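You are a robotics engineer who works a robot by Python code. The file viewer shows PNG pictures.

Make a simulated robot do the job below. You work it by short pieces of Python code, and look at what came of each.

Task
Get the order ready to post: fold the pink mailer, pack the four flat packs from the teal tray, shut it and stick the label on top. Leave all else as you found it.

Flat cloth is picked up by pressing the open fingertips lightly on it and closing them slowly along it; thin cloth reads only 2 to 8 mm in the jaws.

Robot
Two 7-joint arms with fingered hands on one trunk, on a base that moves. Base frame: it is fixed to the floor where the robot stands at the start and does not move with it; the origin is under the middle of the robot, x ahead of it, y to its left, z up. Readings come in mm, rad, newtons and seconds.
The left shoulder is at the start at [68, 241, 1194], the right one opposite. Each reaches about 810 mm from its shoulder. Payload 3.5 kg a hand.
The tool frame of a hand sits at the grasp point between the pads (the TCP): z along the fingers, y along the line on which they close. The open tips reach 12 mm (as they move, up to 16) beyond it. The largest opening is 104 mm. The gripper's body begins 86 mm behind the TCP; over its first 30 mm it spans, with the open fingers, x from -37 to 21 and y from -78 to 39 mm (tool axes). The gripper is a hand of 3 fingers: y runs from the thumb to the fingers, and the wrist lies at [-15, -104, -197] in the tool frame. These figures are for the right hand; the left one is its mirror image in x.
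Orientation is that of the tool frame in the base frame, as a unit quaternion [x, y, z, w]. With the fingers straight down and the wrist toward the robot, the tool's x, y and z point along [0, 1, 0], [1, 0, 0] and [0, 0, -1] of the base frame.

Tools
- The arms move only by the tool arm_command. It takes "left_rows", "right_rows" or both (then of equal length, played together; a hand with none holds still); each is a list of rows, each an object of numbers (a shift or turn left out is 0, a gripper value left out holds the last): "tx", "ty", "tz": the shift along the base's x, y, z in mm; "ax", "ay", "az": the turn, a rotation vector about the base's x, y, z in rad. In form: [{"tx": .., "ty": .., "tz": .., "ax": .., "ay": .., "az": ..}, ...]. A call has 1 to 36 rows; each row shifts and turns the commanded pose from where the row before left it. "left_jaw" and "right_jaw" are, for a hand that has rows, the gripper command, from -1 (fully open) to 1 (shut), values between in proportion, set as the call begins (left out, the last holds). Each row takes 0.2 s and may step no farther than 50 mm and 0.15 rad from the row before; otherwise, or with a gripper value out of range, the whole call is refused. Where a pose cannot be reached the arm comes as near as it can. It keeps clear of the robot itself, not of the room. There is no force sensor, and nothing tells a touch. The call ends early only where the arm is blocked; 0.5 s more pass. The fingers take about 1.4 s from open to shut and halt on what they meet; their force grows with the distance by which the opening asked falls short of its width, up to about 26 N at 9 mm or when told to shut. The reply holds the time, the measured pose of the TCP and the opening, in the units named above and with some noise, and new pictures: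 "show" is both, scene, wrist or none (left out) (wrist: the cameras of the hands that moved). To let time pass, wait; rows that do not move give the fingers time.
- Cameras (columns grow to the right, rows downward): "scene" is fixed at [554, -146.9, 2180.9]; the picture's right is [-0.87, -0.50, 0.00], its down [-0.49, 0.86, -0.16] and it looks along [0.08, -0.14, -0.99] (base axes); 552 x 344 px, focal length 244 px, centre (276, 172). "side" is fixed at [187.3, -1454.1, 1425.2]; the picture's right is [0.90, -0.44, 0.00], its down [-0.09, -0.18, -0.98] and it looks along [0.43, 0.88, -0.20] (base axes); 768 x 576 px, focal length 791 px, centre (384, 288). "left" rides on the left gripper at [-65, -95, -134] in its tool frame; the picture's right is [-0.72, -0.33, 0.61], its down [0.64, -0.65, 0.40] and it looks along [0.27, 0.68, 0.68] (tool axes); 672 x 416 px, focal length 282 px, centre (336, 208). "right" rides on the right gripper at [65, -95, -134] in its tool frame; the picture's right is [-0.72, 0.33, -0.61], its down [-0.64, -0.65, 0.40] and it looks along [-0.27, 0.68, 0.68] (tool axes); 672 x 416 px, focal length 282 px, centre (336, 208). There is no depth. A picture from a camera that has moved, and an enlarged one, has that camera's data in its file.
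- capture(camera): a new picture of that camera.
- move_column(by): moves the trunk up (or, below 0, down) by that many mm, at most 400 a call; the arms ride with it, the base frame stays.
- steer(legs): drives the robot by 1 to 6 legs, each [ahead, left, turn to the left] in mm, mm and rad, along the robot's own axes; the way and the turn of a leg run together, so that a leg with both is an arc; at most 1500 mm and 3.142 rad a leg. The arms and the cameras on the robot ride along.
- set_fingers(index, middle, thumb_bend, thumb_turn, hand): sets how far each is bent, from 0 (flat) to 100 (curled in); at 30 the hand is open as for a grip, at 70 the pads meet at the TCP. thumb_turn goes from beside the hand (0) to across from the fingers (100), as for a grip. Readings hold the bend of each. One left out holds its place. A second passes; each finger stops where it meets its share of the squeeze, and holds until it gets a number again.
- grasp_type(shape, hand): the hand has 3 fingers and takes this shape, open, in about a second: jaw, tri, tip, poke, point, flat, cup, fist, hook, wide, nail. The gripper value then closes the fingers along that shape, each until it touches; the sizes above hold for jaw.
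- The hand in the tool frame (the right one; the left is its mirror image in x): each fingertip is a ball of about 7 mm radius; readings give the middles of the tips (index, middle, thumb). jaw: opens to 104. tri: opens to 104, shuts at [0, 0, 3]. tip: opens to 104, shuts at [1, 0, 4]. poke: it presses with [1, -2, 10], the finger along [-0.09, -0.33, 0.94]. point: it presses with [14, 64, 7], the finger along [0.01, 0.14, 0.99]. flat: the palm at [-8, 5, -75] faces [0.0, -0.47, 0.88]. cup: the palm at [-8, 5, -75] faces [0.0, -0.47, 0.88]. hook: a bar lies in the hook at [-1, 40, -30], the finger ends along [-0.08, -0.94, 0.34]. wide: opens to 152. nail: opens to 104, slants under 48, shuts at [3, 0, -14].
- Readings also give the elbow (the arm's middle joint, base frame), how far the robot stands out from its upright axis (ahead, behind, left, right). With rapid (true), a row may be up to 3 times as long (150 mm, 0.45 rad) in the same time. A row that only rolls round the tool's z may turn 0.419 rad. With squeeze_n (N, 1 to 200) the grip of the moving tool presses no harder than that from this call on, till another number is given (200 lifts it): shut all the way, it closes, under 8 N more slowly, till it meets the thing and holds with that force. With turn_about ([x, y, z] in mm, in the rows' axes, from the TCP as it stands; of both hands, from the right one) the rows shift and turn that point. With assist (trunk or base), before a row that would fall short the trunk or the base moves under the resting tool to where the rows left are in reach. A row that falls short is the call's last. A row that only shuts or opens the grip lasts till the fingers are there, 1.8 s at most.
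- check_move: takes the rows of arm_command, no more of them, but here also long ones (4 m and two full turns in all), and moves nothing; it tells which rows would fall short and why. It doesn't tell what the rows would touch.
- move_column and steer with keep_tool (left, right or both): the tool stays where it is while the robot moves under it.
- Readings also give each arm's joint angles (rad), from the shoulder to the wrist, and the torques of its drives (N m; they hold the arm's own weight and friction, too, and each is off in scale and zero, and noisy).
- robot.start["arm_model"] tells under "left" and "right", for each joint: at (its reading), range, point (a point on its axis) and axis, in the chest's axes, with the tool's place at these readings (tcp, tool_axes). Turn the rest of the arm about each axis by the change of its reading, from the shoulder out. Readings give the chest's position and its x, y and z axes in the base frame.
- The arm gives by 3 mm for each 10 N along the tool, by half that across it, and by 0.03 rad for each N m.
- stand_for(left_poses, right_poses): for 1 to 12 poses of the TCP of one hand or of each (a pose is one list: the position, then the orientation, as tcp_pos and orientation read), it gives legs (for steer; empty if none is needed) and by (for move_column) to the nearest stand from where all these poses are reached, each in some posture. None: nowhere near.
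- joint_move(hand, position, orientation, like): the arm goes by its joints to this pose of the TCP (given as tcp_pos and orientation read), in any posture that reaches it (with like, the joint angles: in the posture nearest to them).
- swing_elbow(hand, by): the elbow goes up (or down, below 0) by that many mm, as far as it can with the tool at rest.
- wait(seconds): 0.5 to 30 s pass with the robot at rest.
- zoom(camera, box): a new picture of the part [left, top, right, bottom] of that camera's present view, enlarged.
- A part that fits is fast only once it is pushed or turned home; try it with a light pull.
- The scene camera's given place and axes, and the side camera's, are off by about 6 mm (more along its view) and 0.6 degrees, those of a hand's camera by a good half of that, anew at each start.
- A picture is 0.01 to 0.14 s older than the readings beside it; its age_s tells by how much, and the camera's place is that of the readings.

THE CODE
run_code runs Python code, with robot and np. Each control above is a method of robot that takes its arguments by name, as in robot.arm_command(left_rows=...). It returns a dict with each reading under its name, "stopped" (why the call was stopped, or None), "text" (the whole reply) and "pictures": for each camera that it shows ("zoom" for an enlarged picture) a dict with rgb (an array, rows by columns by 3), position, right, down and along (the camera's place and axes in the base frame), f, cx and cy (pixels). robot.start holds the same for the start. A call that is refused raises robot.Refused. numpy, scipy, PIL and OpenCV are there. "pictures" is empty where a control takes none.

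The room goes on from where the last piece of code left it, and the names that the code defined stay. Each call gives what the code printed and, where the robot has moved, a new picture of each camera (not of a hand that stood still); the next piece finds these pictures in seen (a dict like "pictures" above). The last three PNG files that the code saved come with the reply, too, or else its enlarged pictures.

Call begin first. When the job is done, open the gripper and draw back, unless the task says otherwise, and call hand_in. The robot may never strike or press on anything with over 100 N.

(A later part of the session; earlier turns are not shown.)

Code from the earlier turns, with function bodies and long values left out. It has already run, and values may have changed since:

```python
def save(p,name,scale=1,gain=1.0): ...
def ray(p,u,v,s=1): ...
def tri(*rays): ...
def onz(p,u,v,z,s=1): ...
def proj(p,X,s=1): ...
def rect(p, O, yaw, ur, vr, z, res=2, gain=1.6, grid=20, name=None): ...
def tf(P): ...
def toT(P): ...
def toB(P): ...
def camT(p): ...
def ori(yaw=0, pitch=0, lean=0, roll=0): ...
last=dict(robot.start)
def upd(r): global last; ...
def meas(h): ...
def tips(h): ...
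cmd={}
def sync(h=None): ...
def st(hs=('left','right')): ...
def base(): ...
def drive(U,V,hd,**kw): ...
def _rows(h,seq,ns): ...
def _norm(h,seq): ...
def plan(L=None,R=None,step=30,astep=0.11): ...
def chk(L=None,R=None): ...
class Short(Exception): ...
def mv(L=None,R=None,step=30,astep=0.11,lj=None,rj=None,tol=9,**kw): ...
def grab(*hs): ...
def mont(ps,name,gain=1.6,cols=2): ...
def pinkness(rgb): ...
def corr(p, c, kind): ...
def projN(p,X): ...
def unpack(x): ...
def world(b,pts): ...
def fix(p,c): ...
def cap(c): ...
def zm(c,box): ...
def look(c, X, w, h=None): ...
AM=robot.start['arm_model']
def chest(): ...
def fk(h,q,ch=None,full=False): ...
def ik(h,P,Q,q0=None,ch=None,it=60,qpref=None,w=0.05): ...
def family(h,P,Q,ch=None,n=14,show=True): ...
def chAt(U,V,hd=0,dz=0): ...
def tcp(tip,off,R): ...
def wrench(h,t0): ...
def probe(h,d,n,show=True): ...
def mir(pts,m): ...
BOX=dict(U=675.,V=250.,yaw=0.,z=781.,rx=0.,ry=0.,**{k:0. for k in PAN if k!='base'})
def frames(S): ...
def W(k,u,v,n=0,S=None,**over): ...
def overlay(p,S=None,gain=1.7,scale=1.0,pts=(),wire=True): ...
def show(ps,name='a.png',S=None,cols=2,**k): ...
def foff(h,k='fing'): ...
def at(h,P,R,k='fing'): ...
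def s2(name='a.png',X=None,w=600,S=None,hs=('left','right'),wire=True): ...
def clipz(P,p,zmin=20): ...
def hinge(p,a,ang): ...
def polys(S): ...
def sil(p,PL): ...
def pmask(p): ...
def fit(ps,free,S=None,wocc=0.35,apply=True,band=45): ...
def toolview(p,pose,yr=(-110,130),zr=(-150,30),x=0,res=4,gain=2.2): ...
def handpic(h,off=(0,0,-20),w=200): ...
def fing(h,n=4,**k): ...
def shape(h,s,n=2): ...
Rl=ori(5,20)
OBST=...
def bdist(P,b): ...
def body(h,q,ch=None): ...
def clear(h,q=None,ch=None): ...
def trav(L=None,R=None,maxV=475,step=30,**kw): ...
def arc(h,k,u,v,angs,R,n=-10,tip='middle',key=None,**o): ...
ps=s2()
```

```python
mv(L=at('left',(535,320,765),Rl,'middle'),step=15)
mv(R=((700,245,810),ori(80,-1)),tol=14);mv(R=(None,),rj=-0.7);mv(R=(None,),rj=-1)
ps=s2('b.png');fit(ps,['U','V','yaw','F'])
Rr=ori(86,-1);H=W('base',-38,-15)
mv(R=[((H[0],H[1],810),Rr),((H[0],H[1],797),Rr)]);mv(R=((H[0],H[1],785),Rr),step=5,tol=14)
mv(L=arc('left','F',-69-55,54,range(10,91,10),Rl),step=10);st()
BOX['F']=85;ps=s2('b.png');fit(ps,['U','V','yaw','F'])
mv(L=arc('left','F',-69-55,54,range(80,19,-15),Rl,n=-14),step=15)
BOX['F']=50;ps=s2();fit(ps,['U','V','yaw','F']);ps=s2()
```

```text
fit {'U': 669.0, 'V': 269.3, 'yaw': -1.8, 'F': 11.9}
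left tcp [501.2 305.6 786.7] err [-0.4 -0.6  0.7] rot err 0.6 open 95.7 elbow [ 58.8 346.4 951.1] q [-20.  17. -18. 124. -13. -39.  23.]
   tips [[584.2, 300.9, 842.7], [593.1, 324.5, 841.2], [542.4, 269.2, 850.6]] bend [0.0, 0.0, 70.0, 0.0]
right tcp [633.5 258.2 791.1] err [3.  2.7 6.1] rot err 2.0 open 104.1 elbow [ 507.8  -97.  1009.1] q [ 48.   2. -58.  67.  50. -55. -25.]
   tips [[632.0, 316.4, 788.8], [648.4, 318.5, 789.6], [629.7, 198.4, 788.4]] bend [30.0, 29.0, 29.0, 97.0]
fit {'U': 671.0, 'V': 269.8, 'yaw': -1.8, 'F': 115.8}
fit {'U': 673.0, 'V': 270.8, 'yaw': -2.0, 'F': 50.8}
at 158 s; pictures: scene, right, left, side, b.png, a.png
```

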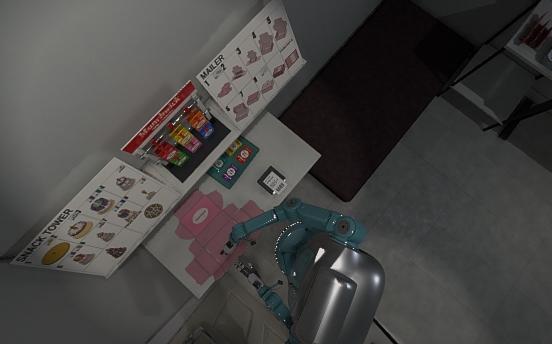

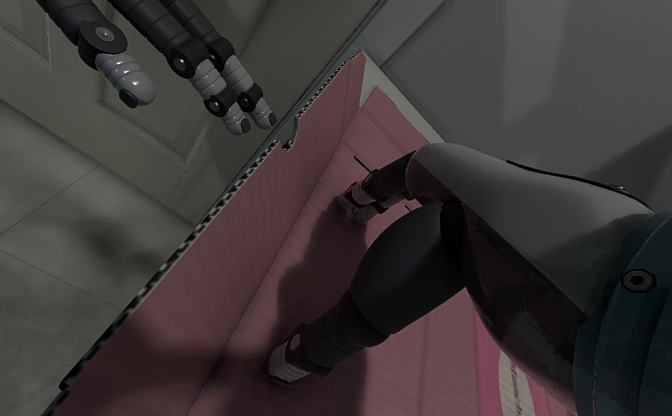

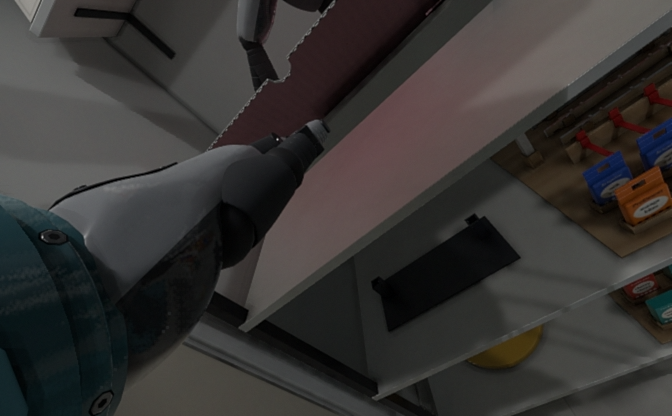

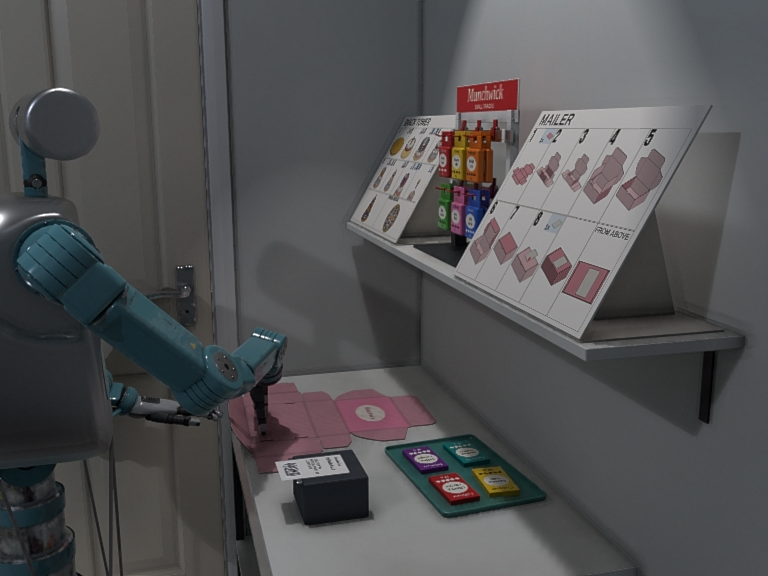

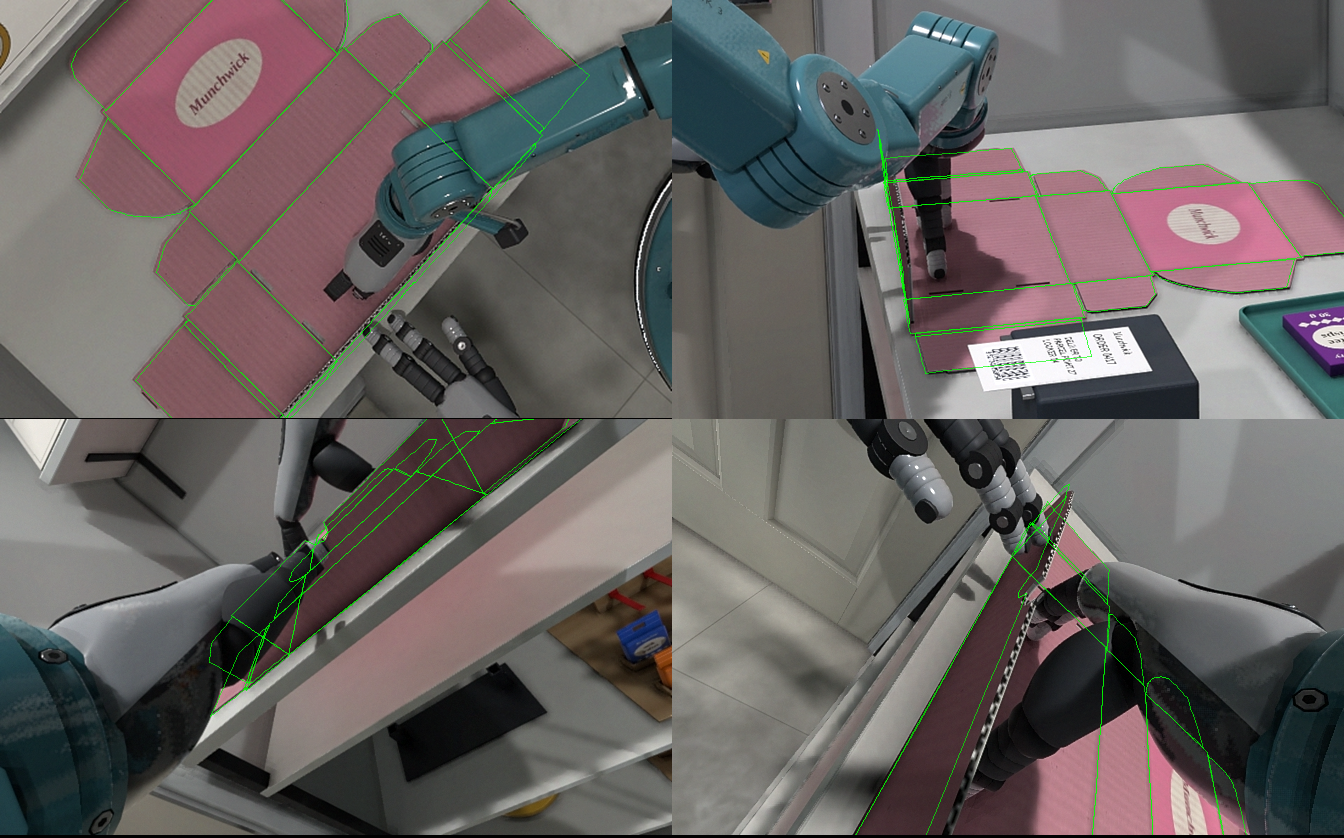

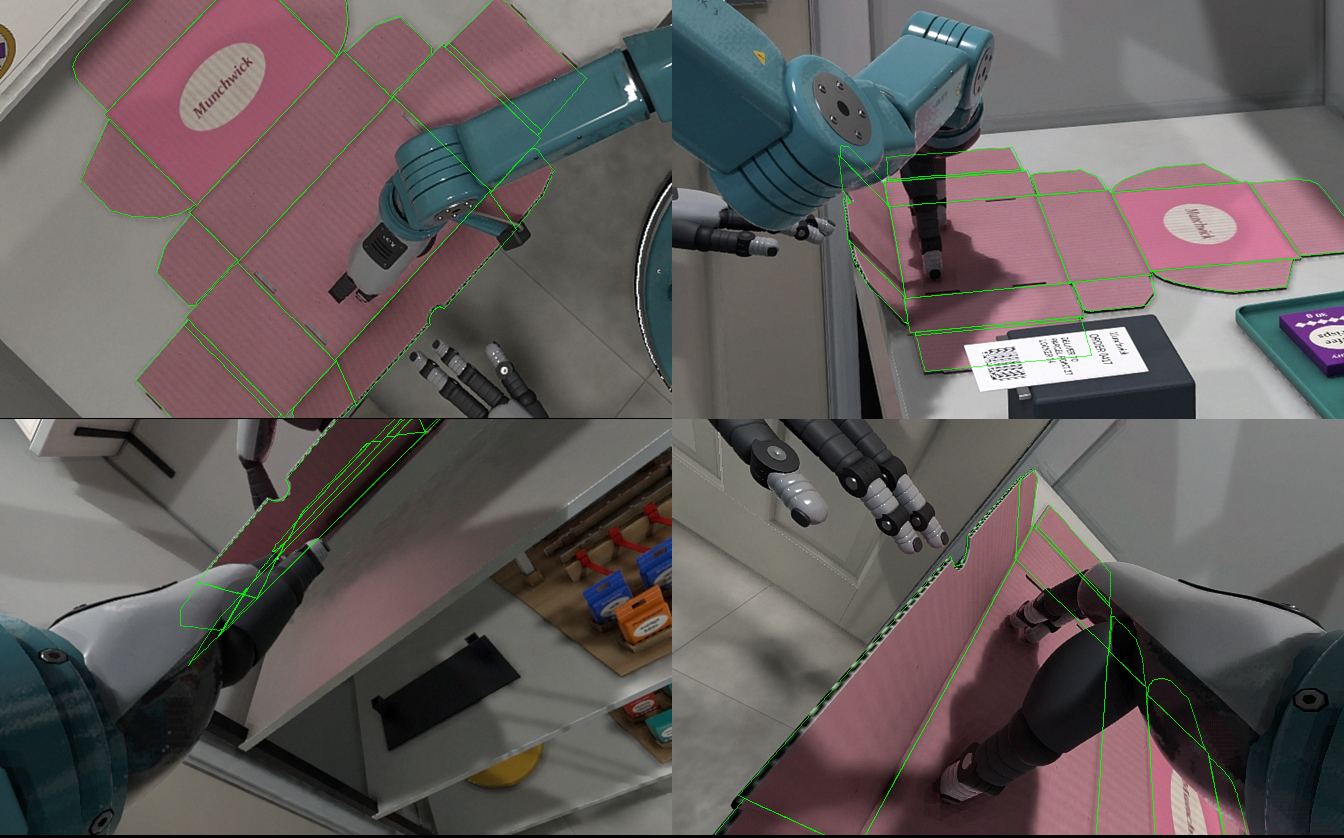

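```python
H=W('base',20,-15)
mv(R=[(cmd['right'][0]+[0,0,18],),((H[0],H[1],803),Rr)],tol=14);mv(R=((H[0],H[1],785),Rr),step=5,tol=14)
mv(L=arc('left','F',-69-55,54,range(40,131,10),Rl),step=10);st()
BOX['F']=128;ps=s2('b.png');fit(ps,['U','V','yaw'])
mv(L=arc('left','F',-69-55,54,range(120,44,-15),Rl,n=-14),step=15)
BOX['F']=80;ps=s2();fit(ps,['U','V','yaw','F'])
upd(robot.wait(seconds=10));ps=s2();fit(ps,['U','V','yaw','F']);ps=s2()
```

```text
left tcp [542.6 308.  777. ] err [ 1.2 -0.3  2.2] rot err 0.7 open 95.7 elbow [100.7 349.3 939. ] q [-13.  15. -20. 116. -12. -38.  23.]
   tips [[624.8, 303.5, 834.2], [635.7, 327.3, 839.2], [583.1, 271.5, 841.3]] bend [1.0, 0.0, 70.0, 0.0]
right tcp [695.3 257.2 792.4] err [2.8 2.1 7.4] rot err 2.2 open 98.6 elbow [ 537.1  -69.7 1052.3] q [ 59.  -1. -64.  46.  68. -48. -39.]
   tips [[693.9, 315.4, 790.3], [711.4, 317.8, 791.6], [690.3, 198.5, 788.4]] bend [30.0, 28.0, 34.0, 97.0]
fit {'U': 672.5, 'V': 273.8, 'yaw': -2.5}
fit {'U': 674.0, 'V': 273.8, 'yaw': -2.5, 'F': 80.8}
fit {'U': 673.0, 'V': 273.3, 'yaw': -2.5, 'F': 80.8}
at 177 s; pictures: scene, right, left, side, b.png, a.png
```

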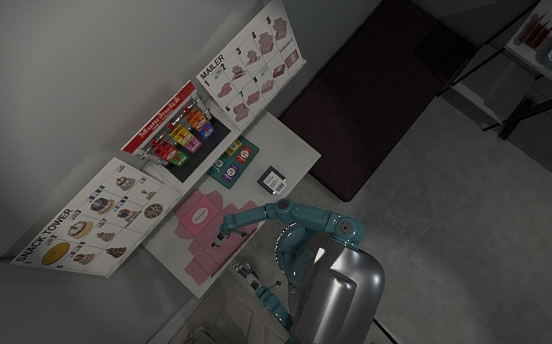

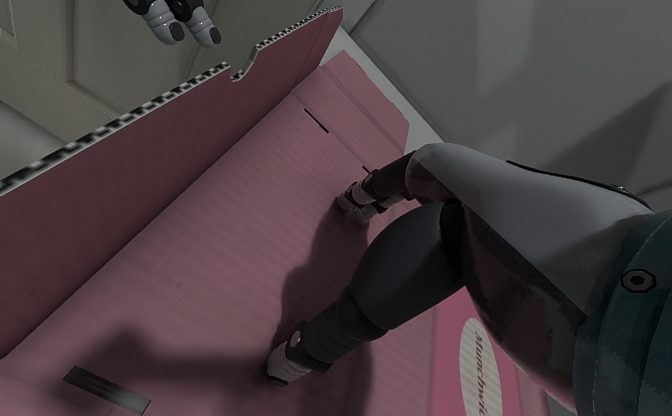

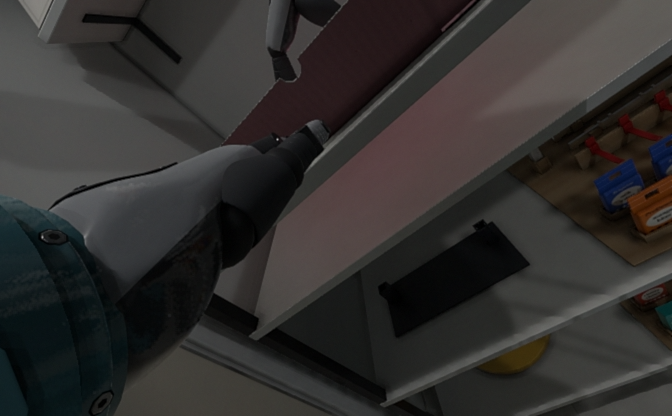

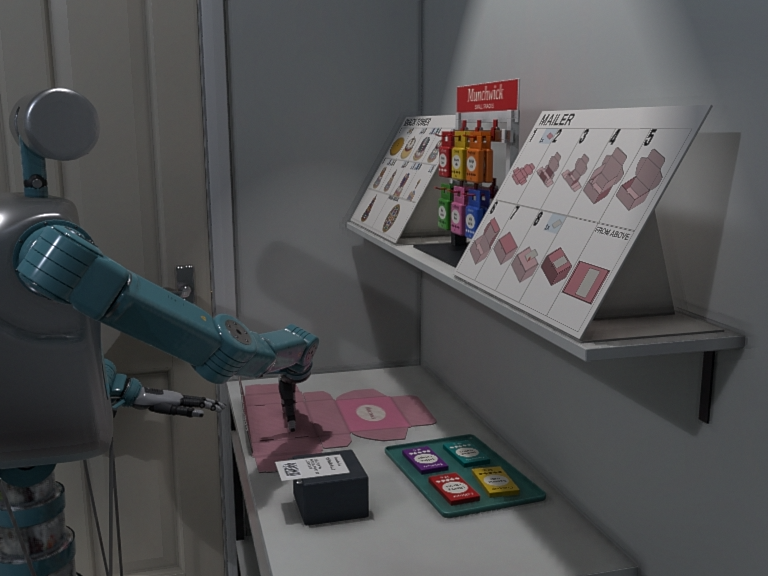

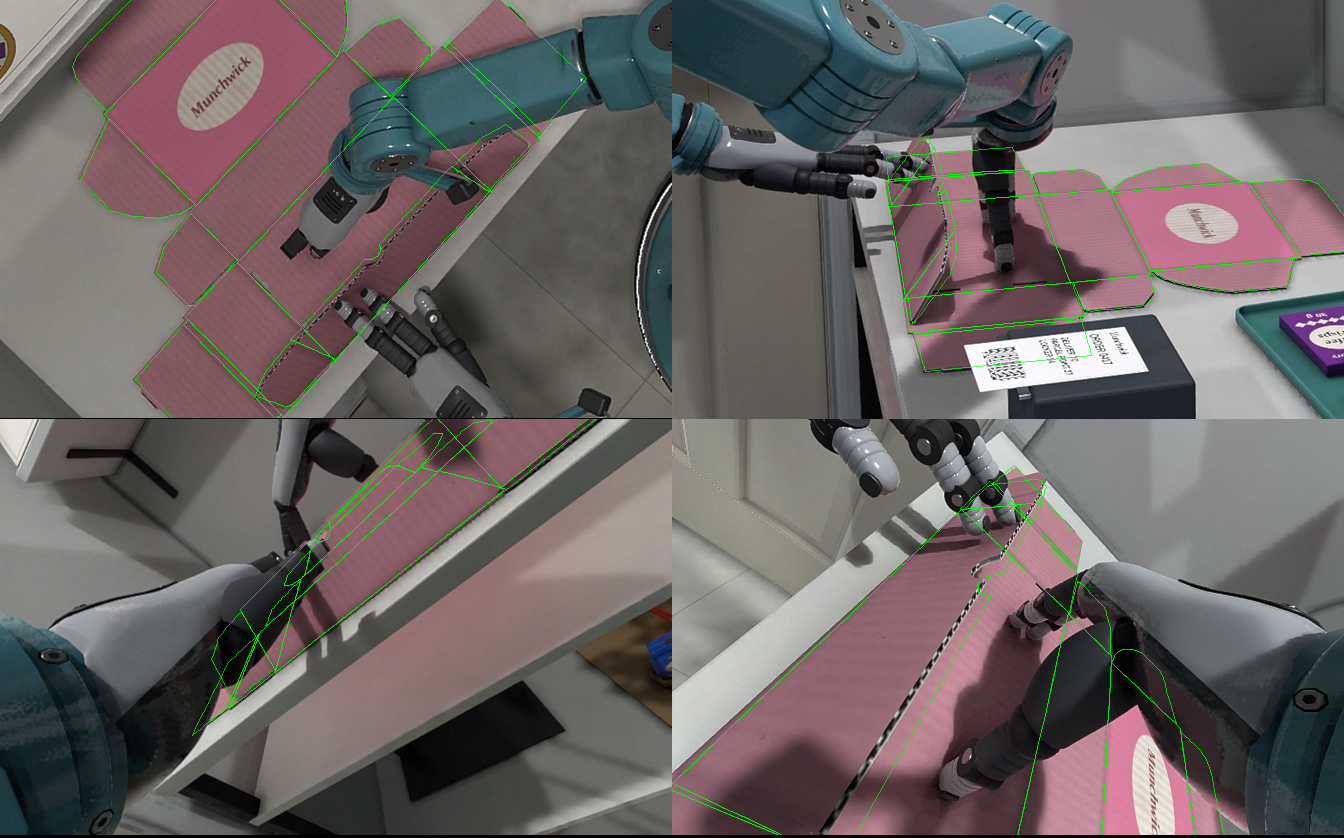

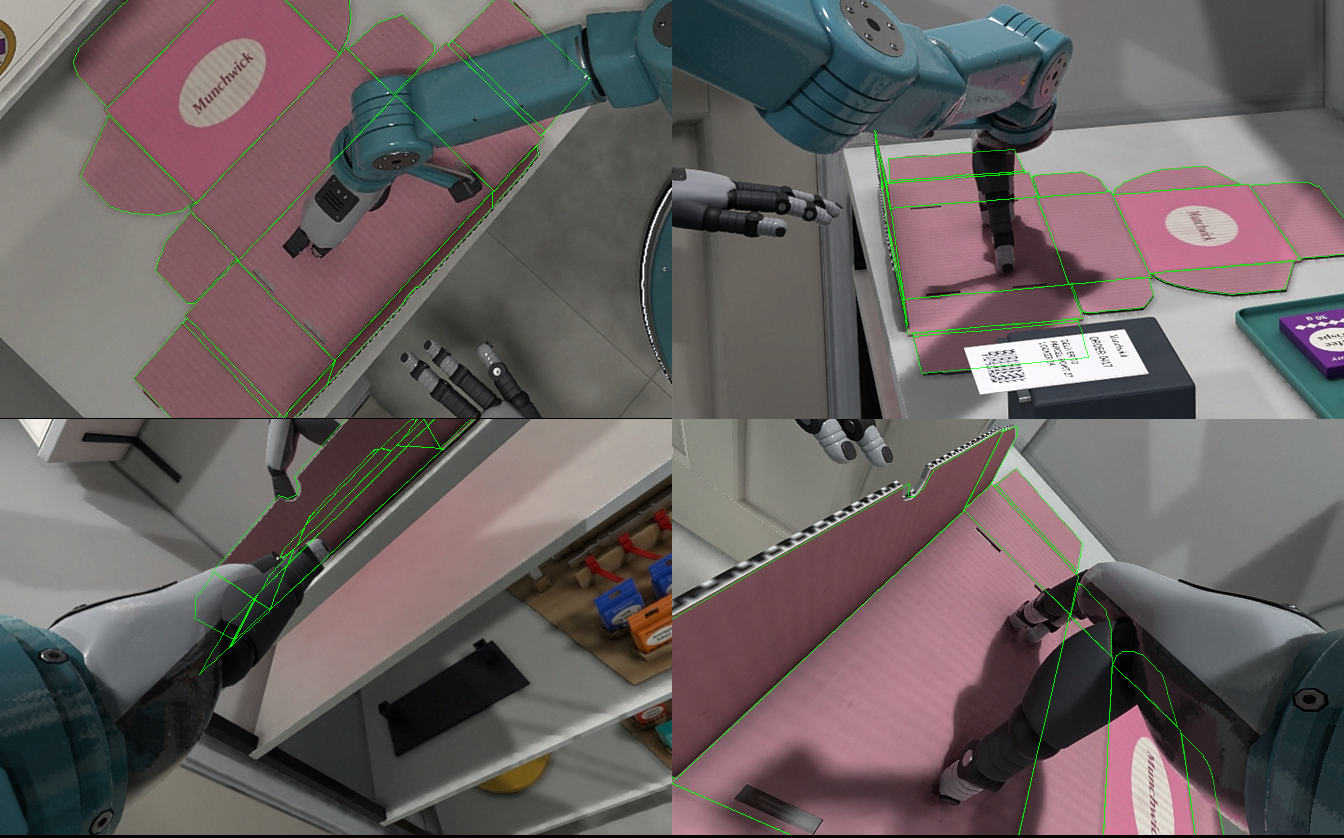

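```python
mv(L=arc('left','F',-69-55,50,list(range(70,131,12))+[137],Rl),step=10);print(tips('left'))
mv(L=arc('left','F',-69-55,50,range(120,59,-15),Rl,n=-14),step=15)
BOX['F']=88;ps=s2();fit(ps,['U','V','yaw','F']);ps=s2()
# check the next postures
Rw=ori(75,10)
for a in(0,45,90,120):
    P=W('Wr',215,-135,-10,B=a,L=0 if a==0 else 15);print(a,P);o=family('right',tcp(P,(-11,106,-19.5),Rw),Rw)
    if o: print([clear('right',x[1]) for x in(o[0],o[-1])])
```

```text
[[629.6 301.3 830.1]
 [638.9 325.7 828.7]
 [587.8 269.4 837.1]]
fit {'U': 673.0, 'V': 273.3, 'yaw': -2.5, 'F': 88.8}
0 [881.9 129.1 771. ]
  none
45 [832.3 131.2 891.2]
  elbow [ 512. -193. 1003.] q [ 41.  16. -14.  69.  60. -72. -55.] margin 39
  elbow [ 543. -254. 1054.] q [ 52.  33. -48.  69.  85. -53. -48.] margin 56
  elbow [ 565. -270. 1102.] q [ 65.  39. -75.  69. 104. -40. -50.] margin 60
[(86, 'printer', 'wrist'), (86, 'printer', 'wrist')]
90 [726.3 135.8 927. ]
  elbow [ 447. -233.  965.] q [ 25.  21. -14. 105.  55. -79. -36.] margin 36
  elbow [ 494. -312. 1035.] q [ 38.  42. -41. 105.  69. -56. -23.] margin 39
  elbow [ 540. -336. 1127.] q [ 66.  53. -82. 105.  79. -33. -14.] margin 39
[(119, 'printer', 'wrist'), (119, 'printer', 'wrist')]
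120 [654.7 139.  902.6]
  elbow [ 391. -257.  948.] q [ 12.  23. -16. 118.  51. -74. -32.] margin 26
  elbow [ 461. -336. 1026.] q [ 28.  46. -44. 118.  57. -51. -12.] margin 26
  elbow [ 519. -352. 1111.] q [ 59.  56. -83. 118.  55. -32.   7.] margin 26
[(97, 'printer', 'wrist'), (97, 'printer', 'wrist')]
at 184 s; pictures: scene, left, side, a.png
```

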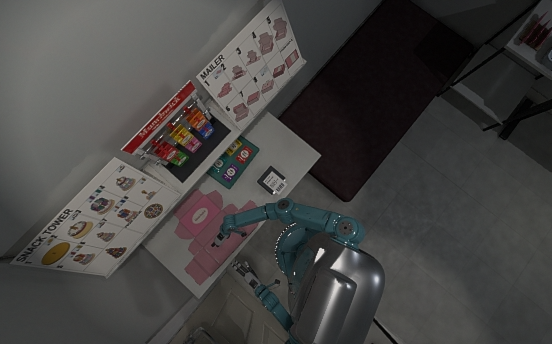

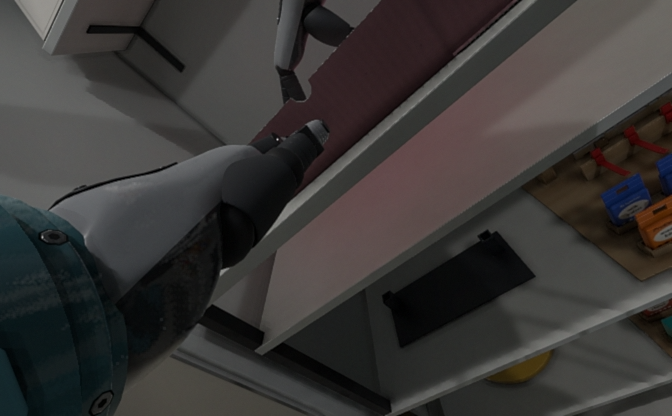

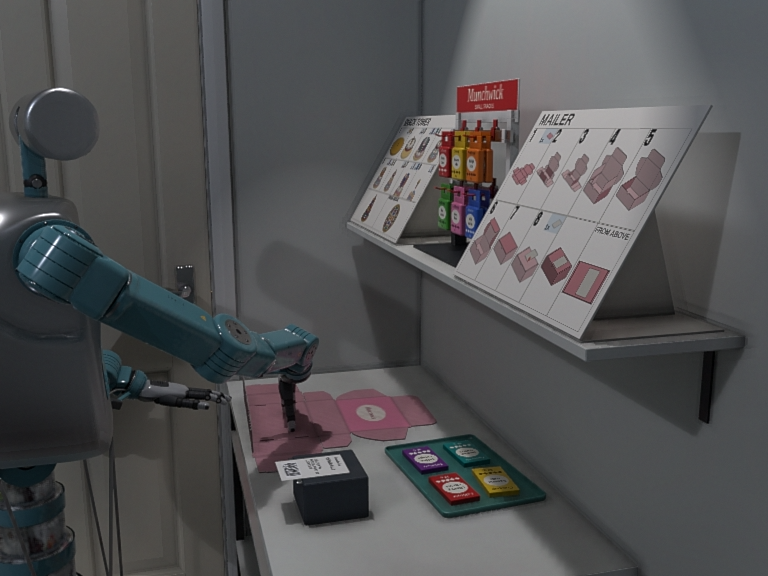

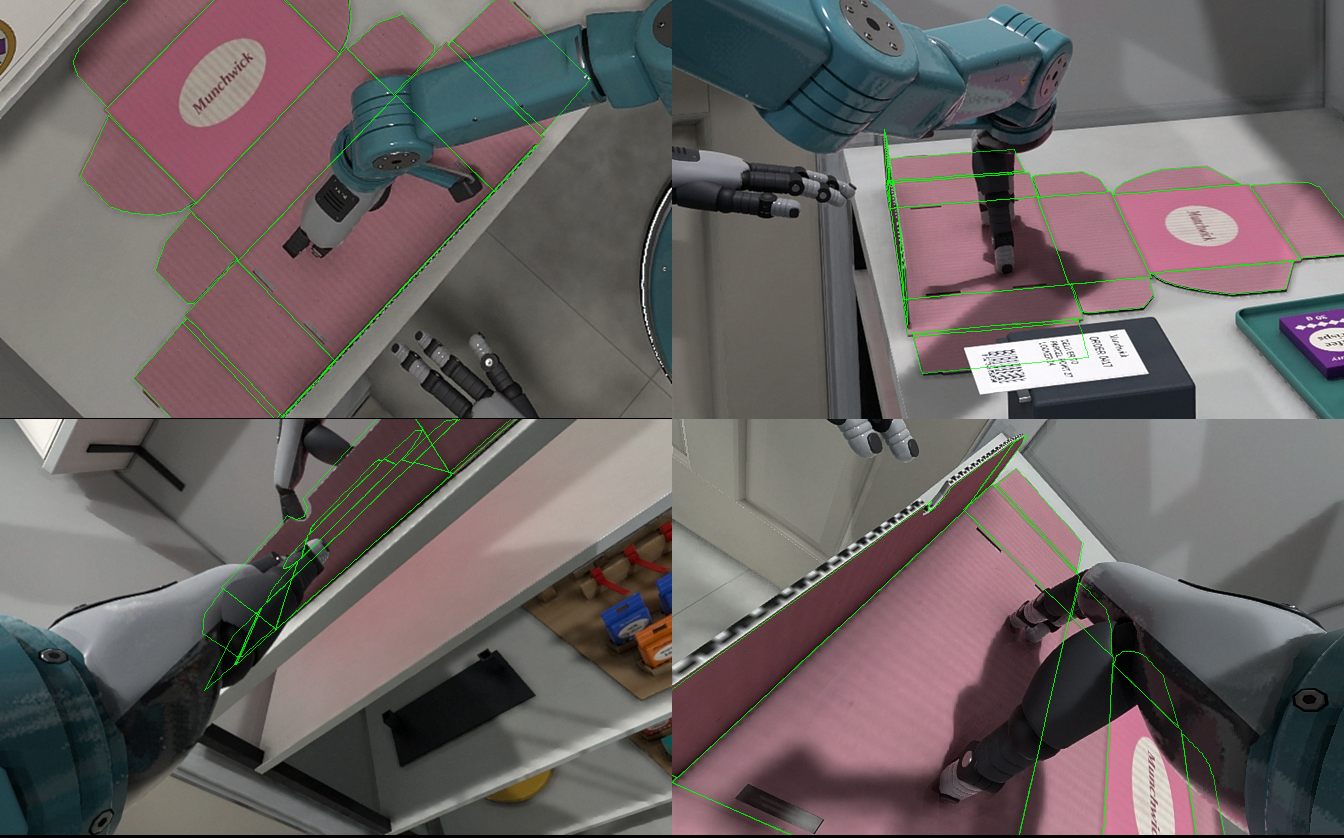

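```python
ch=chAt(*base()[0],15,-30)
for pit in(10,20):
  for z in(825,925):
    print('pinch',pit,z);family('left',(595,316,z),ori(-2,pit),ch)
for y,pit in((65,10),(75,15)):
    Rw=ori(y,pit);o=family('right',tcp((865,135,789),(-11,106,-19.5),Rw),Rw,ch);print(y,pit,[clear('right',x[1],ch) for x in o[:1]+o[-1:]])
print('hold');family('left',(660,275,790),ori(-2,0),ch)
print('holdflap');family('left',(640,465,790),ori(-60,0),ch)
```

```text
pinch 10 825
  elbow [199. 358. 899.] q [  7.  12. -15. 120.  10. -70.   4.] margin 24
  elbow [218. 468. 948.] q [ 18.  34. -36. 120.  12. -65.  32.] margin 24
  elbow [ 271.  540. 1036.] q [ 47.  50. -73. 120.  12. -59.  63.] margin 24
pinch 10 925
  elbow [255. 390. 916.] q [ 19.  15. -17. 131.  15. -91.  11.] margin 13
  elbow [259. 472. 959.] q [ 27.  32. -30. 131.  21. -85.  30.] margin 13
  elbow [ 285.  553. 1067.] q [ 55.  52. -64. 131.  27. -72.  58.] margin 13
pinch 20 825
  elbow [161. 338. 896.] q [ -1.  10. -12. 122.   9. -55.  -1.] margin 22
  elbow [188. 475. 950.] q [ 13.  38. -38. 122.   1. -52.  40.] margin 22
  elbow [ 252.  545. 1034.] q [ 43.  52. -77. 122.  -7. -54.  75.] margin 22
pinch 20 925
  elbow [212. 370. 903.] q [ 10.  13. -13. 135.  11. -77.   7.] margin 9
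  elbow [222. 485. 961.] q [ 21.  37. -32. 135.  13. -71.  35.] margin 9
  elbow [ 262.  561. 1068.] q [ 52.  56. -69. 135.  11. -65.  66.] margin 9
  elbow [ 507. -174.  967.] q [ 41.  13. -17.  56.  57. -56. -56.] margin 36
  elbow [ 541. -224. 1010.] q [ 52.  27. -56.  56.  86. -38. -48.] margin 50
  elbow [ 567. -232. 1053.] q [ 64.  31. -85.  56. 112. -26. -52.] margin 52
65 10 [(15, 'printer', 'wrist'), (15, 'printer', 'wrist')]
  elbow [ 549. -150. 1013.] q [ 53.  10. -13.  27.  72. -59. -87.] margin 25
  elbow [ 559. -169. 1025.] q [ 57.  17. -48.  27. 106. -51. -87.] margin 25
  elbow [ 586. -154. 1074.] q [  77.   14. -146.   27.   37.   44.   66.] margin 1
75 15 [(0, 'printer', 'cam'), (0, 'printer', 'cam')]
hold
  elbow [289. 336. 914.] q [ 23.   4. -23.  97.   6. -74.   8.] margin 27
  elbow [304. 405. 939.] q [ 31.  17. -40.  97.  14. -71.  25.] margin 40
  elbow [ 350.  480. 1020.] q [ 54.  31. -74.  97.  25. -62.  53.] margin 47
holdflap
  elbow [339. 466. 997.] q [ 45.  25. -14.  57.  65. -85. -78.] margin 30
  elbow [ 331.  513. 1041.] q [ 54.  38. -49.  57.  93. -69. -75.] margin 46
  elbow [ 336.  527. 1069.] q [ 62.  42. -69.  57. 108. -61. -76.] margin 54
at 184 s; pictures: none, as the robot has not moved
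```

```python
mv(R=(cmd['right'][0]+[0,0,20],),tol=14);trav(R=((730,170,900),ori(70,0)))
trav(L=at('left',(560,320,930),ori(0,15),'middle'))
trav(R=((780,0,900),ori(65,5)));shape('right','flat')
upd(robot.move_column(by=-30));sync()
trav(L=((520,310,930),ori(-2,12)));shape('left','jaw');mv(L=(None,),lj=0.1);print(last['left_opening'])
Pp=W('F',-69-45,35,-1);print(Pp);Rp=ori(BOX['yaw'],12)
trav(L=[(Pp+[-8,0,75],Rp)]);mv(L=(Pp,Rp),step=15);st();ps=s2()
```

```text
{'right': ((151, 'shelf', 'fore'), [570.0, -175.0, 1071.0])}
time_s: 188.6
left_tcp_pos: [515.4, 212.6, 865.7]
left_orientation: [0.76, 0.635, 0.089, 0.106]
left_opening: 95.7
left_shape: flat
left_bend: [1.0, 0.0, 70.0, 0.0]
left_fingertips: [[-12.4, 96.3, -25.1], [10.6, 106.1, -20.0], [-40.3, 57.0, -47.2]]
left_joint angles: [-0.387, 0.478, -0.293, 2.508, -0.054, -0.993, 0.382]
left_joint torques: [0.81, 2.22, 2.13, 4.1, -0.28, 0.98, 0.02]
left_elbow: [122.8, 382.5, 974.8]
left hand out of reach, approached as far as the arm can: row 2 (row 2: joint 4 at its end (1 is at the shoulder); short by 18.0 mm and 0.017 rad)
right_tcp_pos: [750.2, 24.1, 900.2]
right_orientation: [0.269, 0.963, 0.001, 0.0]
right_opening: 98.2
right_shape: jaw
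right_bend: [30.0, 30.0, 34.0, 97.0]
right_fingertips: [[5.6, 57.9, 3.1], [-10.8, 58.8, 4.1], [0.5, -59.0, 1.6]]
right_joint angles: [1.086, 0.344, -1.065, 1.408, 1.03, -1.072, -0.098]
right_joint torques: [12.76, -0.44, 5.12, 3.46, 0.1, 0.44, 0.09]
right_elbow: [524.0, -285.8, 1073.9]
left joints allow a turn about the tool's z of: [5.236, -0.524]
trunk travel left (down, up): [-321.0, 433.0]
robot x, y, heading: [195.9, 14.8, 0.067]
stands out: [614.0, 240.0, 440.0, 395.0]
chest position: [233.6, 16.8, 1226.9]
chest axes: [[0.9916, 0.067, -0.1109], [-0.0674, 0.9977, 0.0], [0.1107, 0.0074, 0.9938]]
left tcp [464.3 308.7 865.7] err [  1.6  -0.7 -17.5] rot err 1.3 open 95.7 elbow [ 46.2 399.1 974.8] q [-22.  27. -17. 144.  -3. -57.  22.]
   tips [[550.2, 297.7, 916.2], [560.7, 320.9, 914.0], [506.8, 269.0, 926.7]] bend [1.0, 0.0, 70.0, 0.0]
right tcp [731.2 169.4 900.2] err [ 1.2 -0.6  0.2] rot err 0.1 open 98.2 elbow [ 569.5 -178.6 1073.9] q [ 62.  20. -61.  81.  59. -61.  -6.]
   tips [[745.8, 225.7, 897.2], [761.5, 220.9, 896.2], [710.6, 114.1, 898.5]] bend [30.0, 30.0, 34.0, 97.0]
Traceback (most recent call last):
  File "code35", line 2, in <module>
    trav(L=at('left',(560,320,930),ori(0,15),'middle'))
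    ~~~~^^^^^^^^^^^^^^^^^^^^^^^^^^^^^^^^^^^^^^^^^^^^^^^
  File "code29", line 22, in trav
    mv(**{h[0].upper():v[1][i] for h,v in pl.items()},step=step,**kw)
    ~~^^^^^^^^^^^^^^^^^^^^^^^^^^^^^^^^^^^^^^^^^^^^^^^^^^^^^^^^^^^^^^^
  File "code9", line 45, in mv
    raise Short(str(bad))
Short: ['left']
at 189 s; pictures: scene, right, left, side
```

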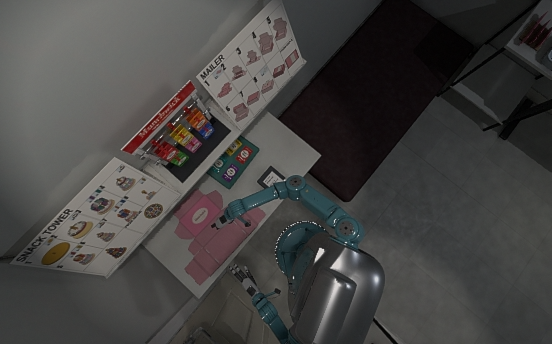

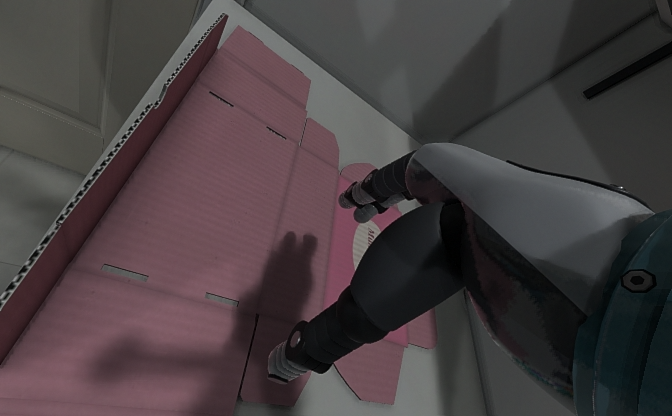

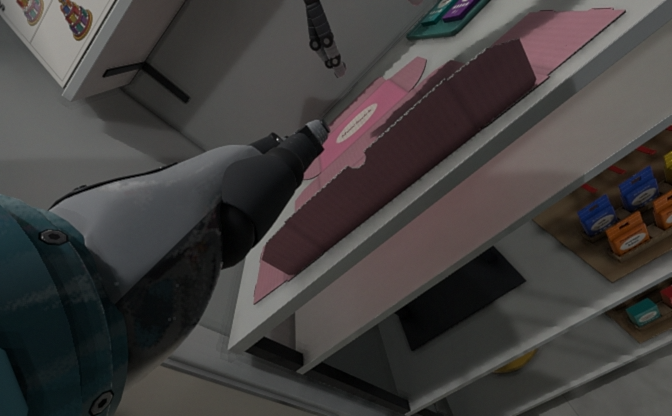

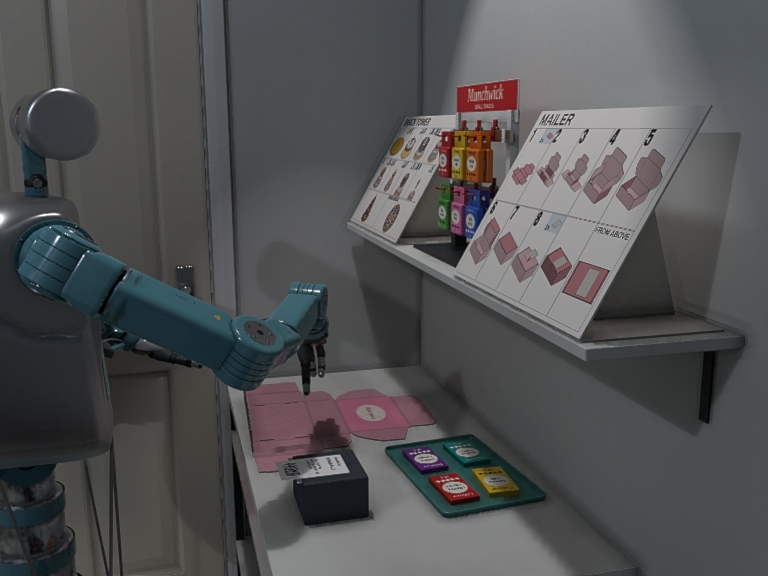

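```python
def precheck(L=None,R=None,minc=8,verbose=False):
    pl=plan(L,R,step=35,astep=0.15)
    for h,v in pl.items():
        q=np.array(last[h+'_joint angles']);cm=(1e9,);mm=99;rg=np.array(AM[h]['range'])
        for P,Q in v[1]:
            q,e=ik(h,P,Q,q);c=clear(h,q);cm=min(cm,c);mm=min(mm,np.degrees(np.minimum(q-rg[:,0],rg[:,1]-q).min()))
            if e>0.01: raise Short(f'unreachable {h} {P} q={np.degrees(q).round()}')
            if c[0]<minc: raise Short(f'clearance {h} {c} at {P}')
        if verbose: print(h,'min clear',cm,'margin %.0f'%mm,'end elbow',fk(h,q,None,True)[2][3].round(),np.degrees(q).round())
def trav(L=None,R=None,maxV=475,step=30,minc=8,**kw):
    precheck(L,R,minc)
    pl=plan(L,R,step=80,astep=0.33);n=len(next(iter(pl.values()))[0])
    for i in range(n):
        mv(**{h[0].upper():v[1][i] for h,v in pl.items()},step=step,**kw)
        if 'left' in pl and toT(last['left_elbow'])[1]>maxV and i<n-1: upd(robot.swing_elbow(hand='left',by=-35));print('left elbow ->',toT(last['left_elbow']))
        for h in pl:
            if clear(h)[0]<minc-4: raise Short(f'{h} {clear(h)}')
    print({h:(clear(h),toT(last[h+'_elbow']).round().tolist()) for h in pl})
Rw=ori(65,5);o=family('right',tcp((865,140,800),(-11,106,-19.5),Rw),Rw);print([clear('right',x[1]) for x in o[:1]+o[-1:]])
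Pp=W('F',-69-45,35,-1);Rp=ori(BOX['yaw'],12)
trav(L=(Pp+[-5,0,85],Rp),R=((780,0,900),Rw));shape('right','flat')
shape('left','jaw');mv(L=(None,),lj=0.1);mv(L=(None,));print(last['left_opening'])
mv(L=(Pp,Rp),step=15);st();ps=s2()
```

```text
elbow [ 515. -162. 1004.] q [ 43.  11. -19.  53.  53. -57. -53.] margin 34
  elbow [ 543. -203. 1037.] q [ 52.  23. -52.  52.  78. -43. -45.] margin 46
  elbow [ 566. -214. 1074.] q [ 63.  27. -80.  52. 100. -32. -44.] margin 50
[(44, 'printer', 'wrist'), (44, 'printer', 'wrist')]
{'left': ((126, 'handle', 'fore'), [228.0, 410.0, 946.0]), 'right': ((123, 'shelf', 'fore'), [534.0, -301.0, 1078.0])}
46.1
left tcp [604.1 311.7 826.4] err [0.4 0.3 0.4] rot err 0.2 open 45.9 elbow [192.3 394.9 939. ] q [  8.  20. -24. 115.   8. -60.  15.]
   tips [[634.5, 304.6, 828.1], [634.3, 321.5, 828.3], [574.3, 313.1, 817.1]] bend [52.0, 52.0, 52.0, 100.0]
right tcp [780.9  -0.4 900.8] err [ 0.9 -0.4  0.8] rot err 0.5 open 0.1 elbow [ 533.3 -303.  1079.9] q [ 53.  44. -50.  88.  74. -55. -22.]
   tips [[808.8, 86.6, 929.6], [833.8, 89.1, 929.8], [766.1, 64.0, 952.5]] bend [1.0, 0.0, 70.0, 0.0]
at 201 s; pictures: scene, right, left, side, a.png
```

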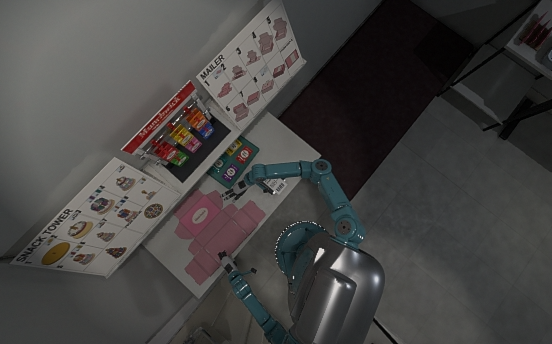

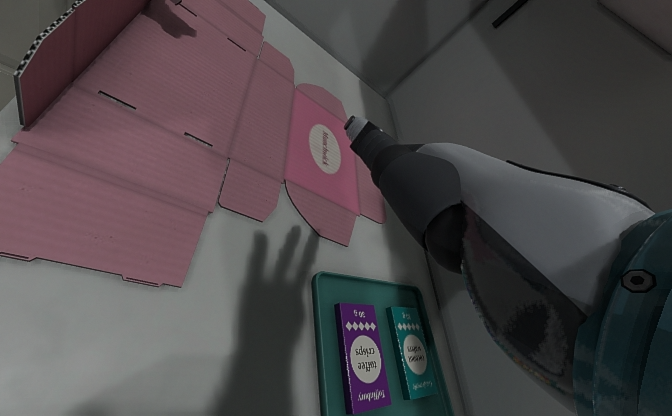

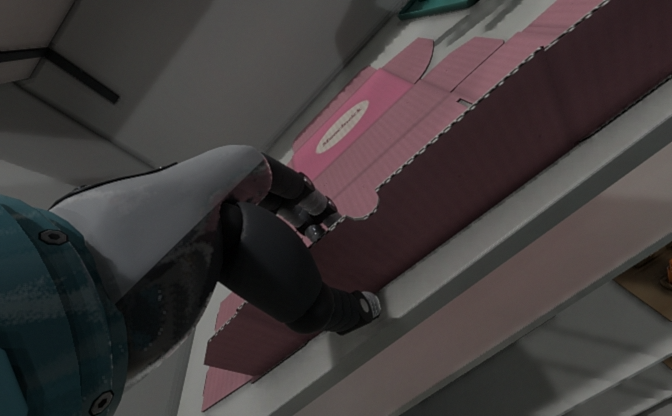

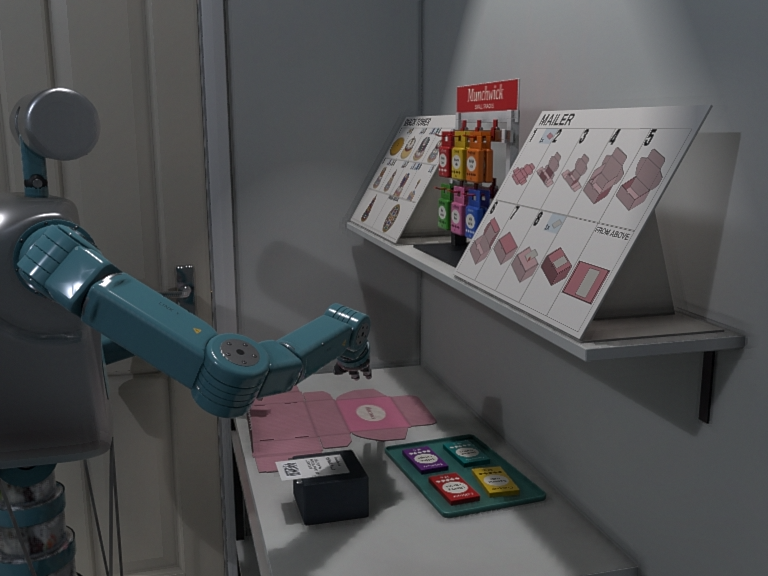

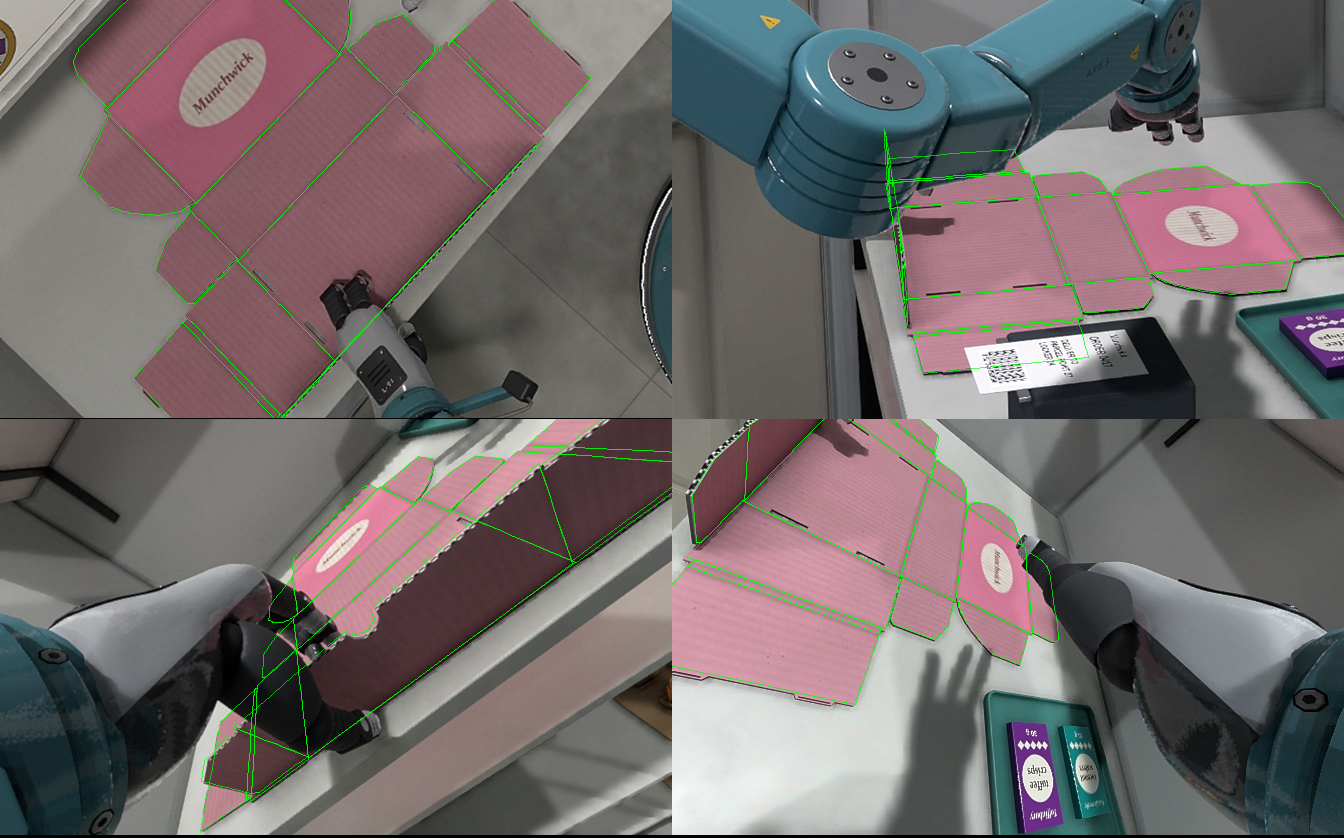

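```python
mv(L=(None,),lj=1,squeeze_n=15);print(last['left_opening'],last['left_fingertips'])
tgt=(Pp+[12,0,120],ori(BOX['yaw'],0,3))
precheck(L=tgt,verbose=True)
mv(L=tgt,step=12);st(['left'])
BOX.update(ry=16.,z=781+100.,U=655.,B=3.,L=3.)
ps=s2();fit(ps,['U','V','z','yaw','rx','ry','B','L','T','Sl','Sr','F'],band=70);ps=s2()
print(W('Wr',200,-164),W('Wr',244,-164),W('T',338,80),W('T',338,-80))
```

```text
0.0 [[-5.2, 3.9, 2.6], [11.8, 4.1, 5.5], [0.2, -9.8, 3.0]]
left min clear (98, 'handle', 'elbow') margin 16 end elbow [309. 402. 969.] [ 31.  15. -24. 120.  16. -99.  15.]
left tcp [616.3 310.8 947.3] err [ 0.6 -0.5  1.3] rot err 0.5 open 0.0 elbow [310.  400.6 969. ] q [  32.   15.  -24.  120.   17. -100.   15.]
   tips [[619.9, 305.6, 944.5], [619.7, 320.9, 943.9], [606.5, 311.6, 944.3]] bend [71.0, 71.0, 69.0, 100.0]
fit {'U': 672.0, 'V': 275.3, 'z': 871.0, 'yaw': 1.7, 'rx': 4.0, 'ry': 20.0, 'B': 3.0, 'L': 3.8, 'T': 3.0, 'Sl': -0.8, 'Sr': 6.0, 'F': 111.3}
[864.  116.6 802.2] [906.8 117.5 792.1] [997.6 362.7 789.9] [998.5 203.  779.4]
at 206 s; pictures: scene, left, side, a.png
```

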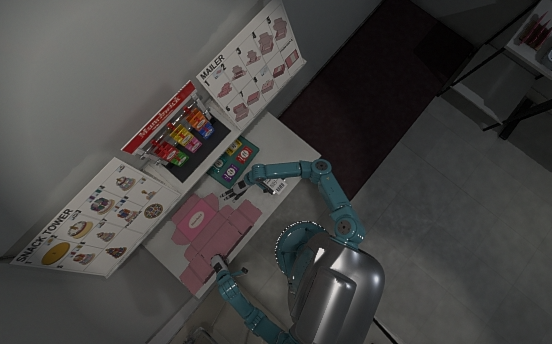

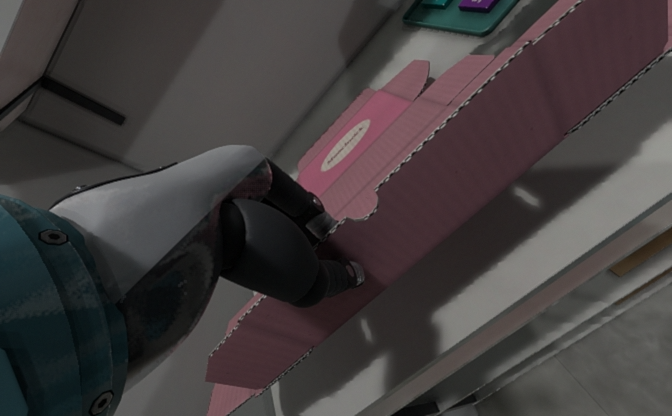

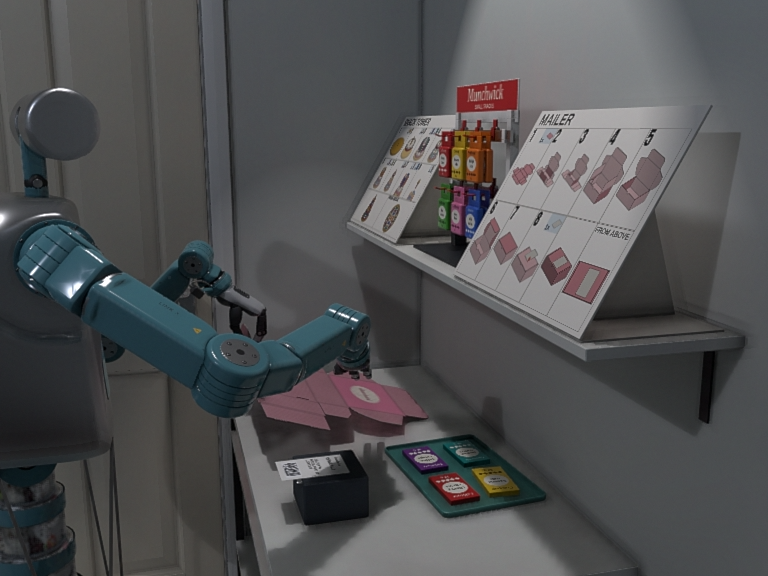

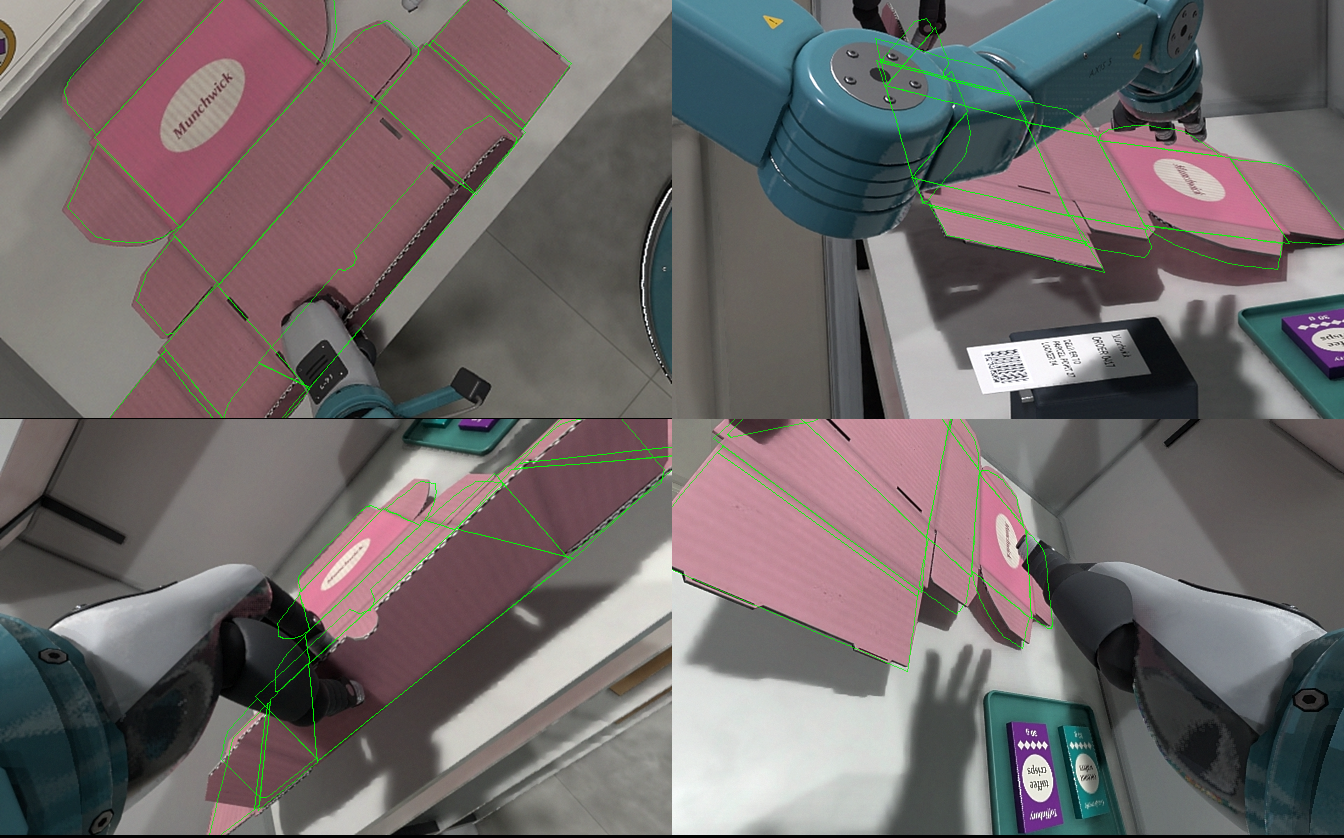

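```python
from matplotlib.path import Path as _P
```

```text
Traceback (most recent call last):
  File "code38", line 1, in <module>
    from matplotlib.path import Path as _P
ModuleNotFoundError: No module named 'matplotlib'
at 206 s; pictures: none, as the robot has not moved
```

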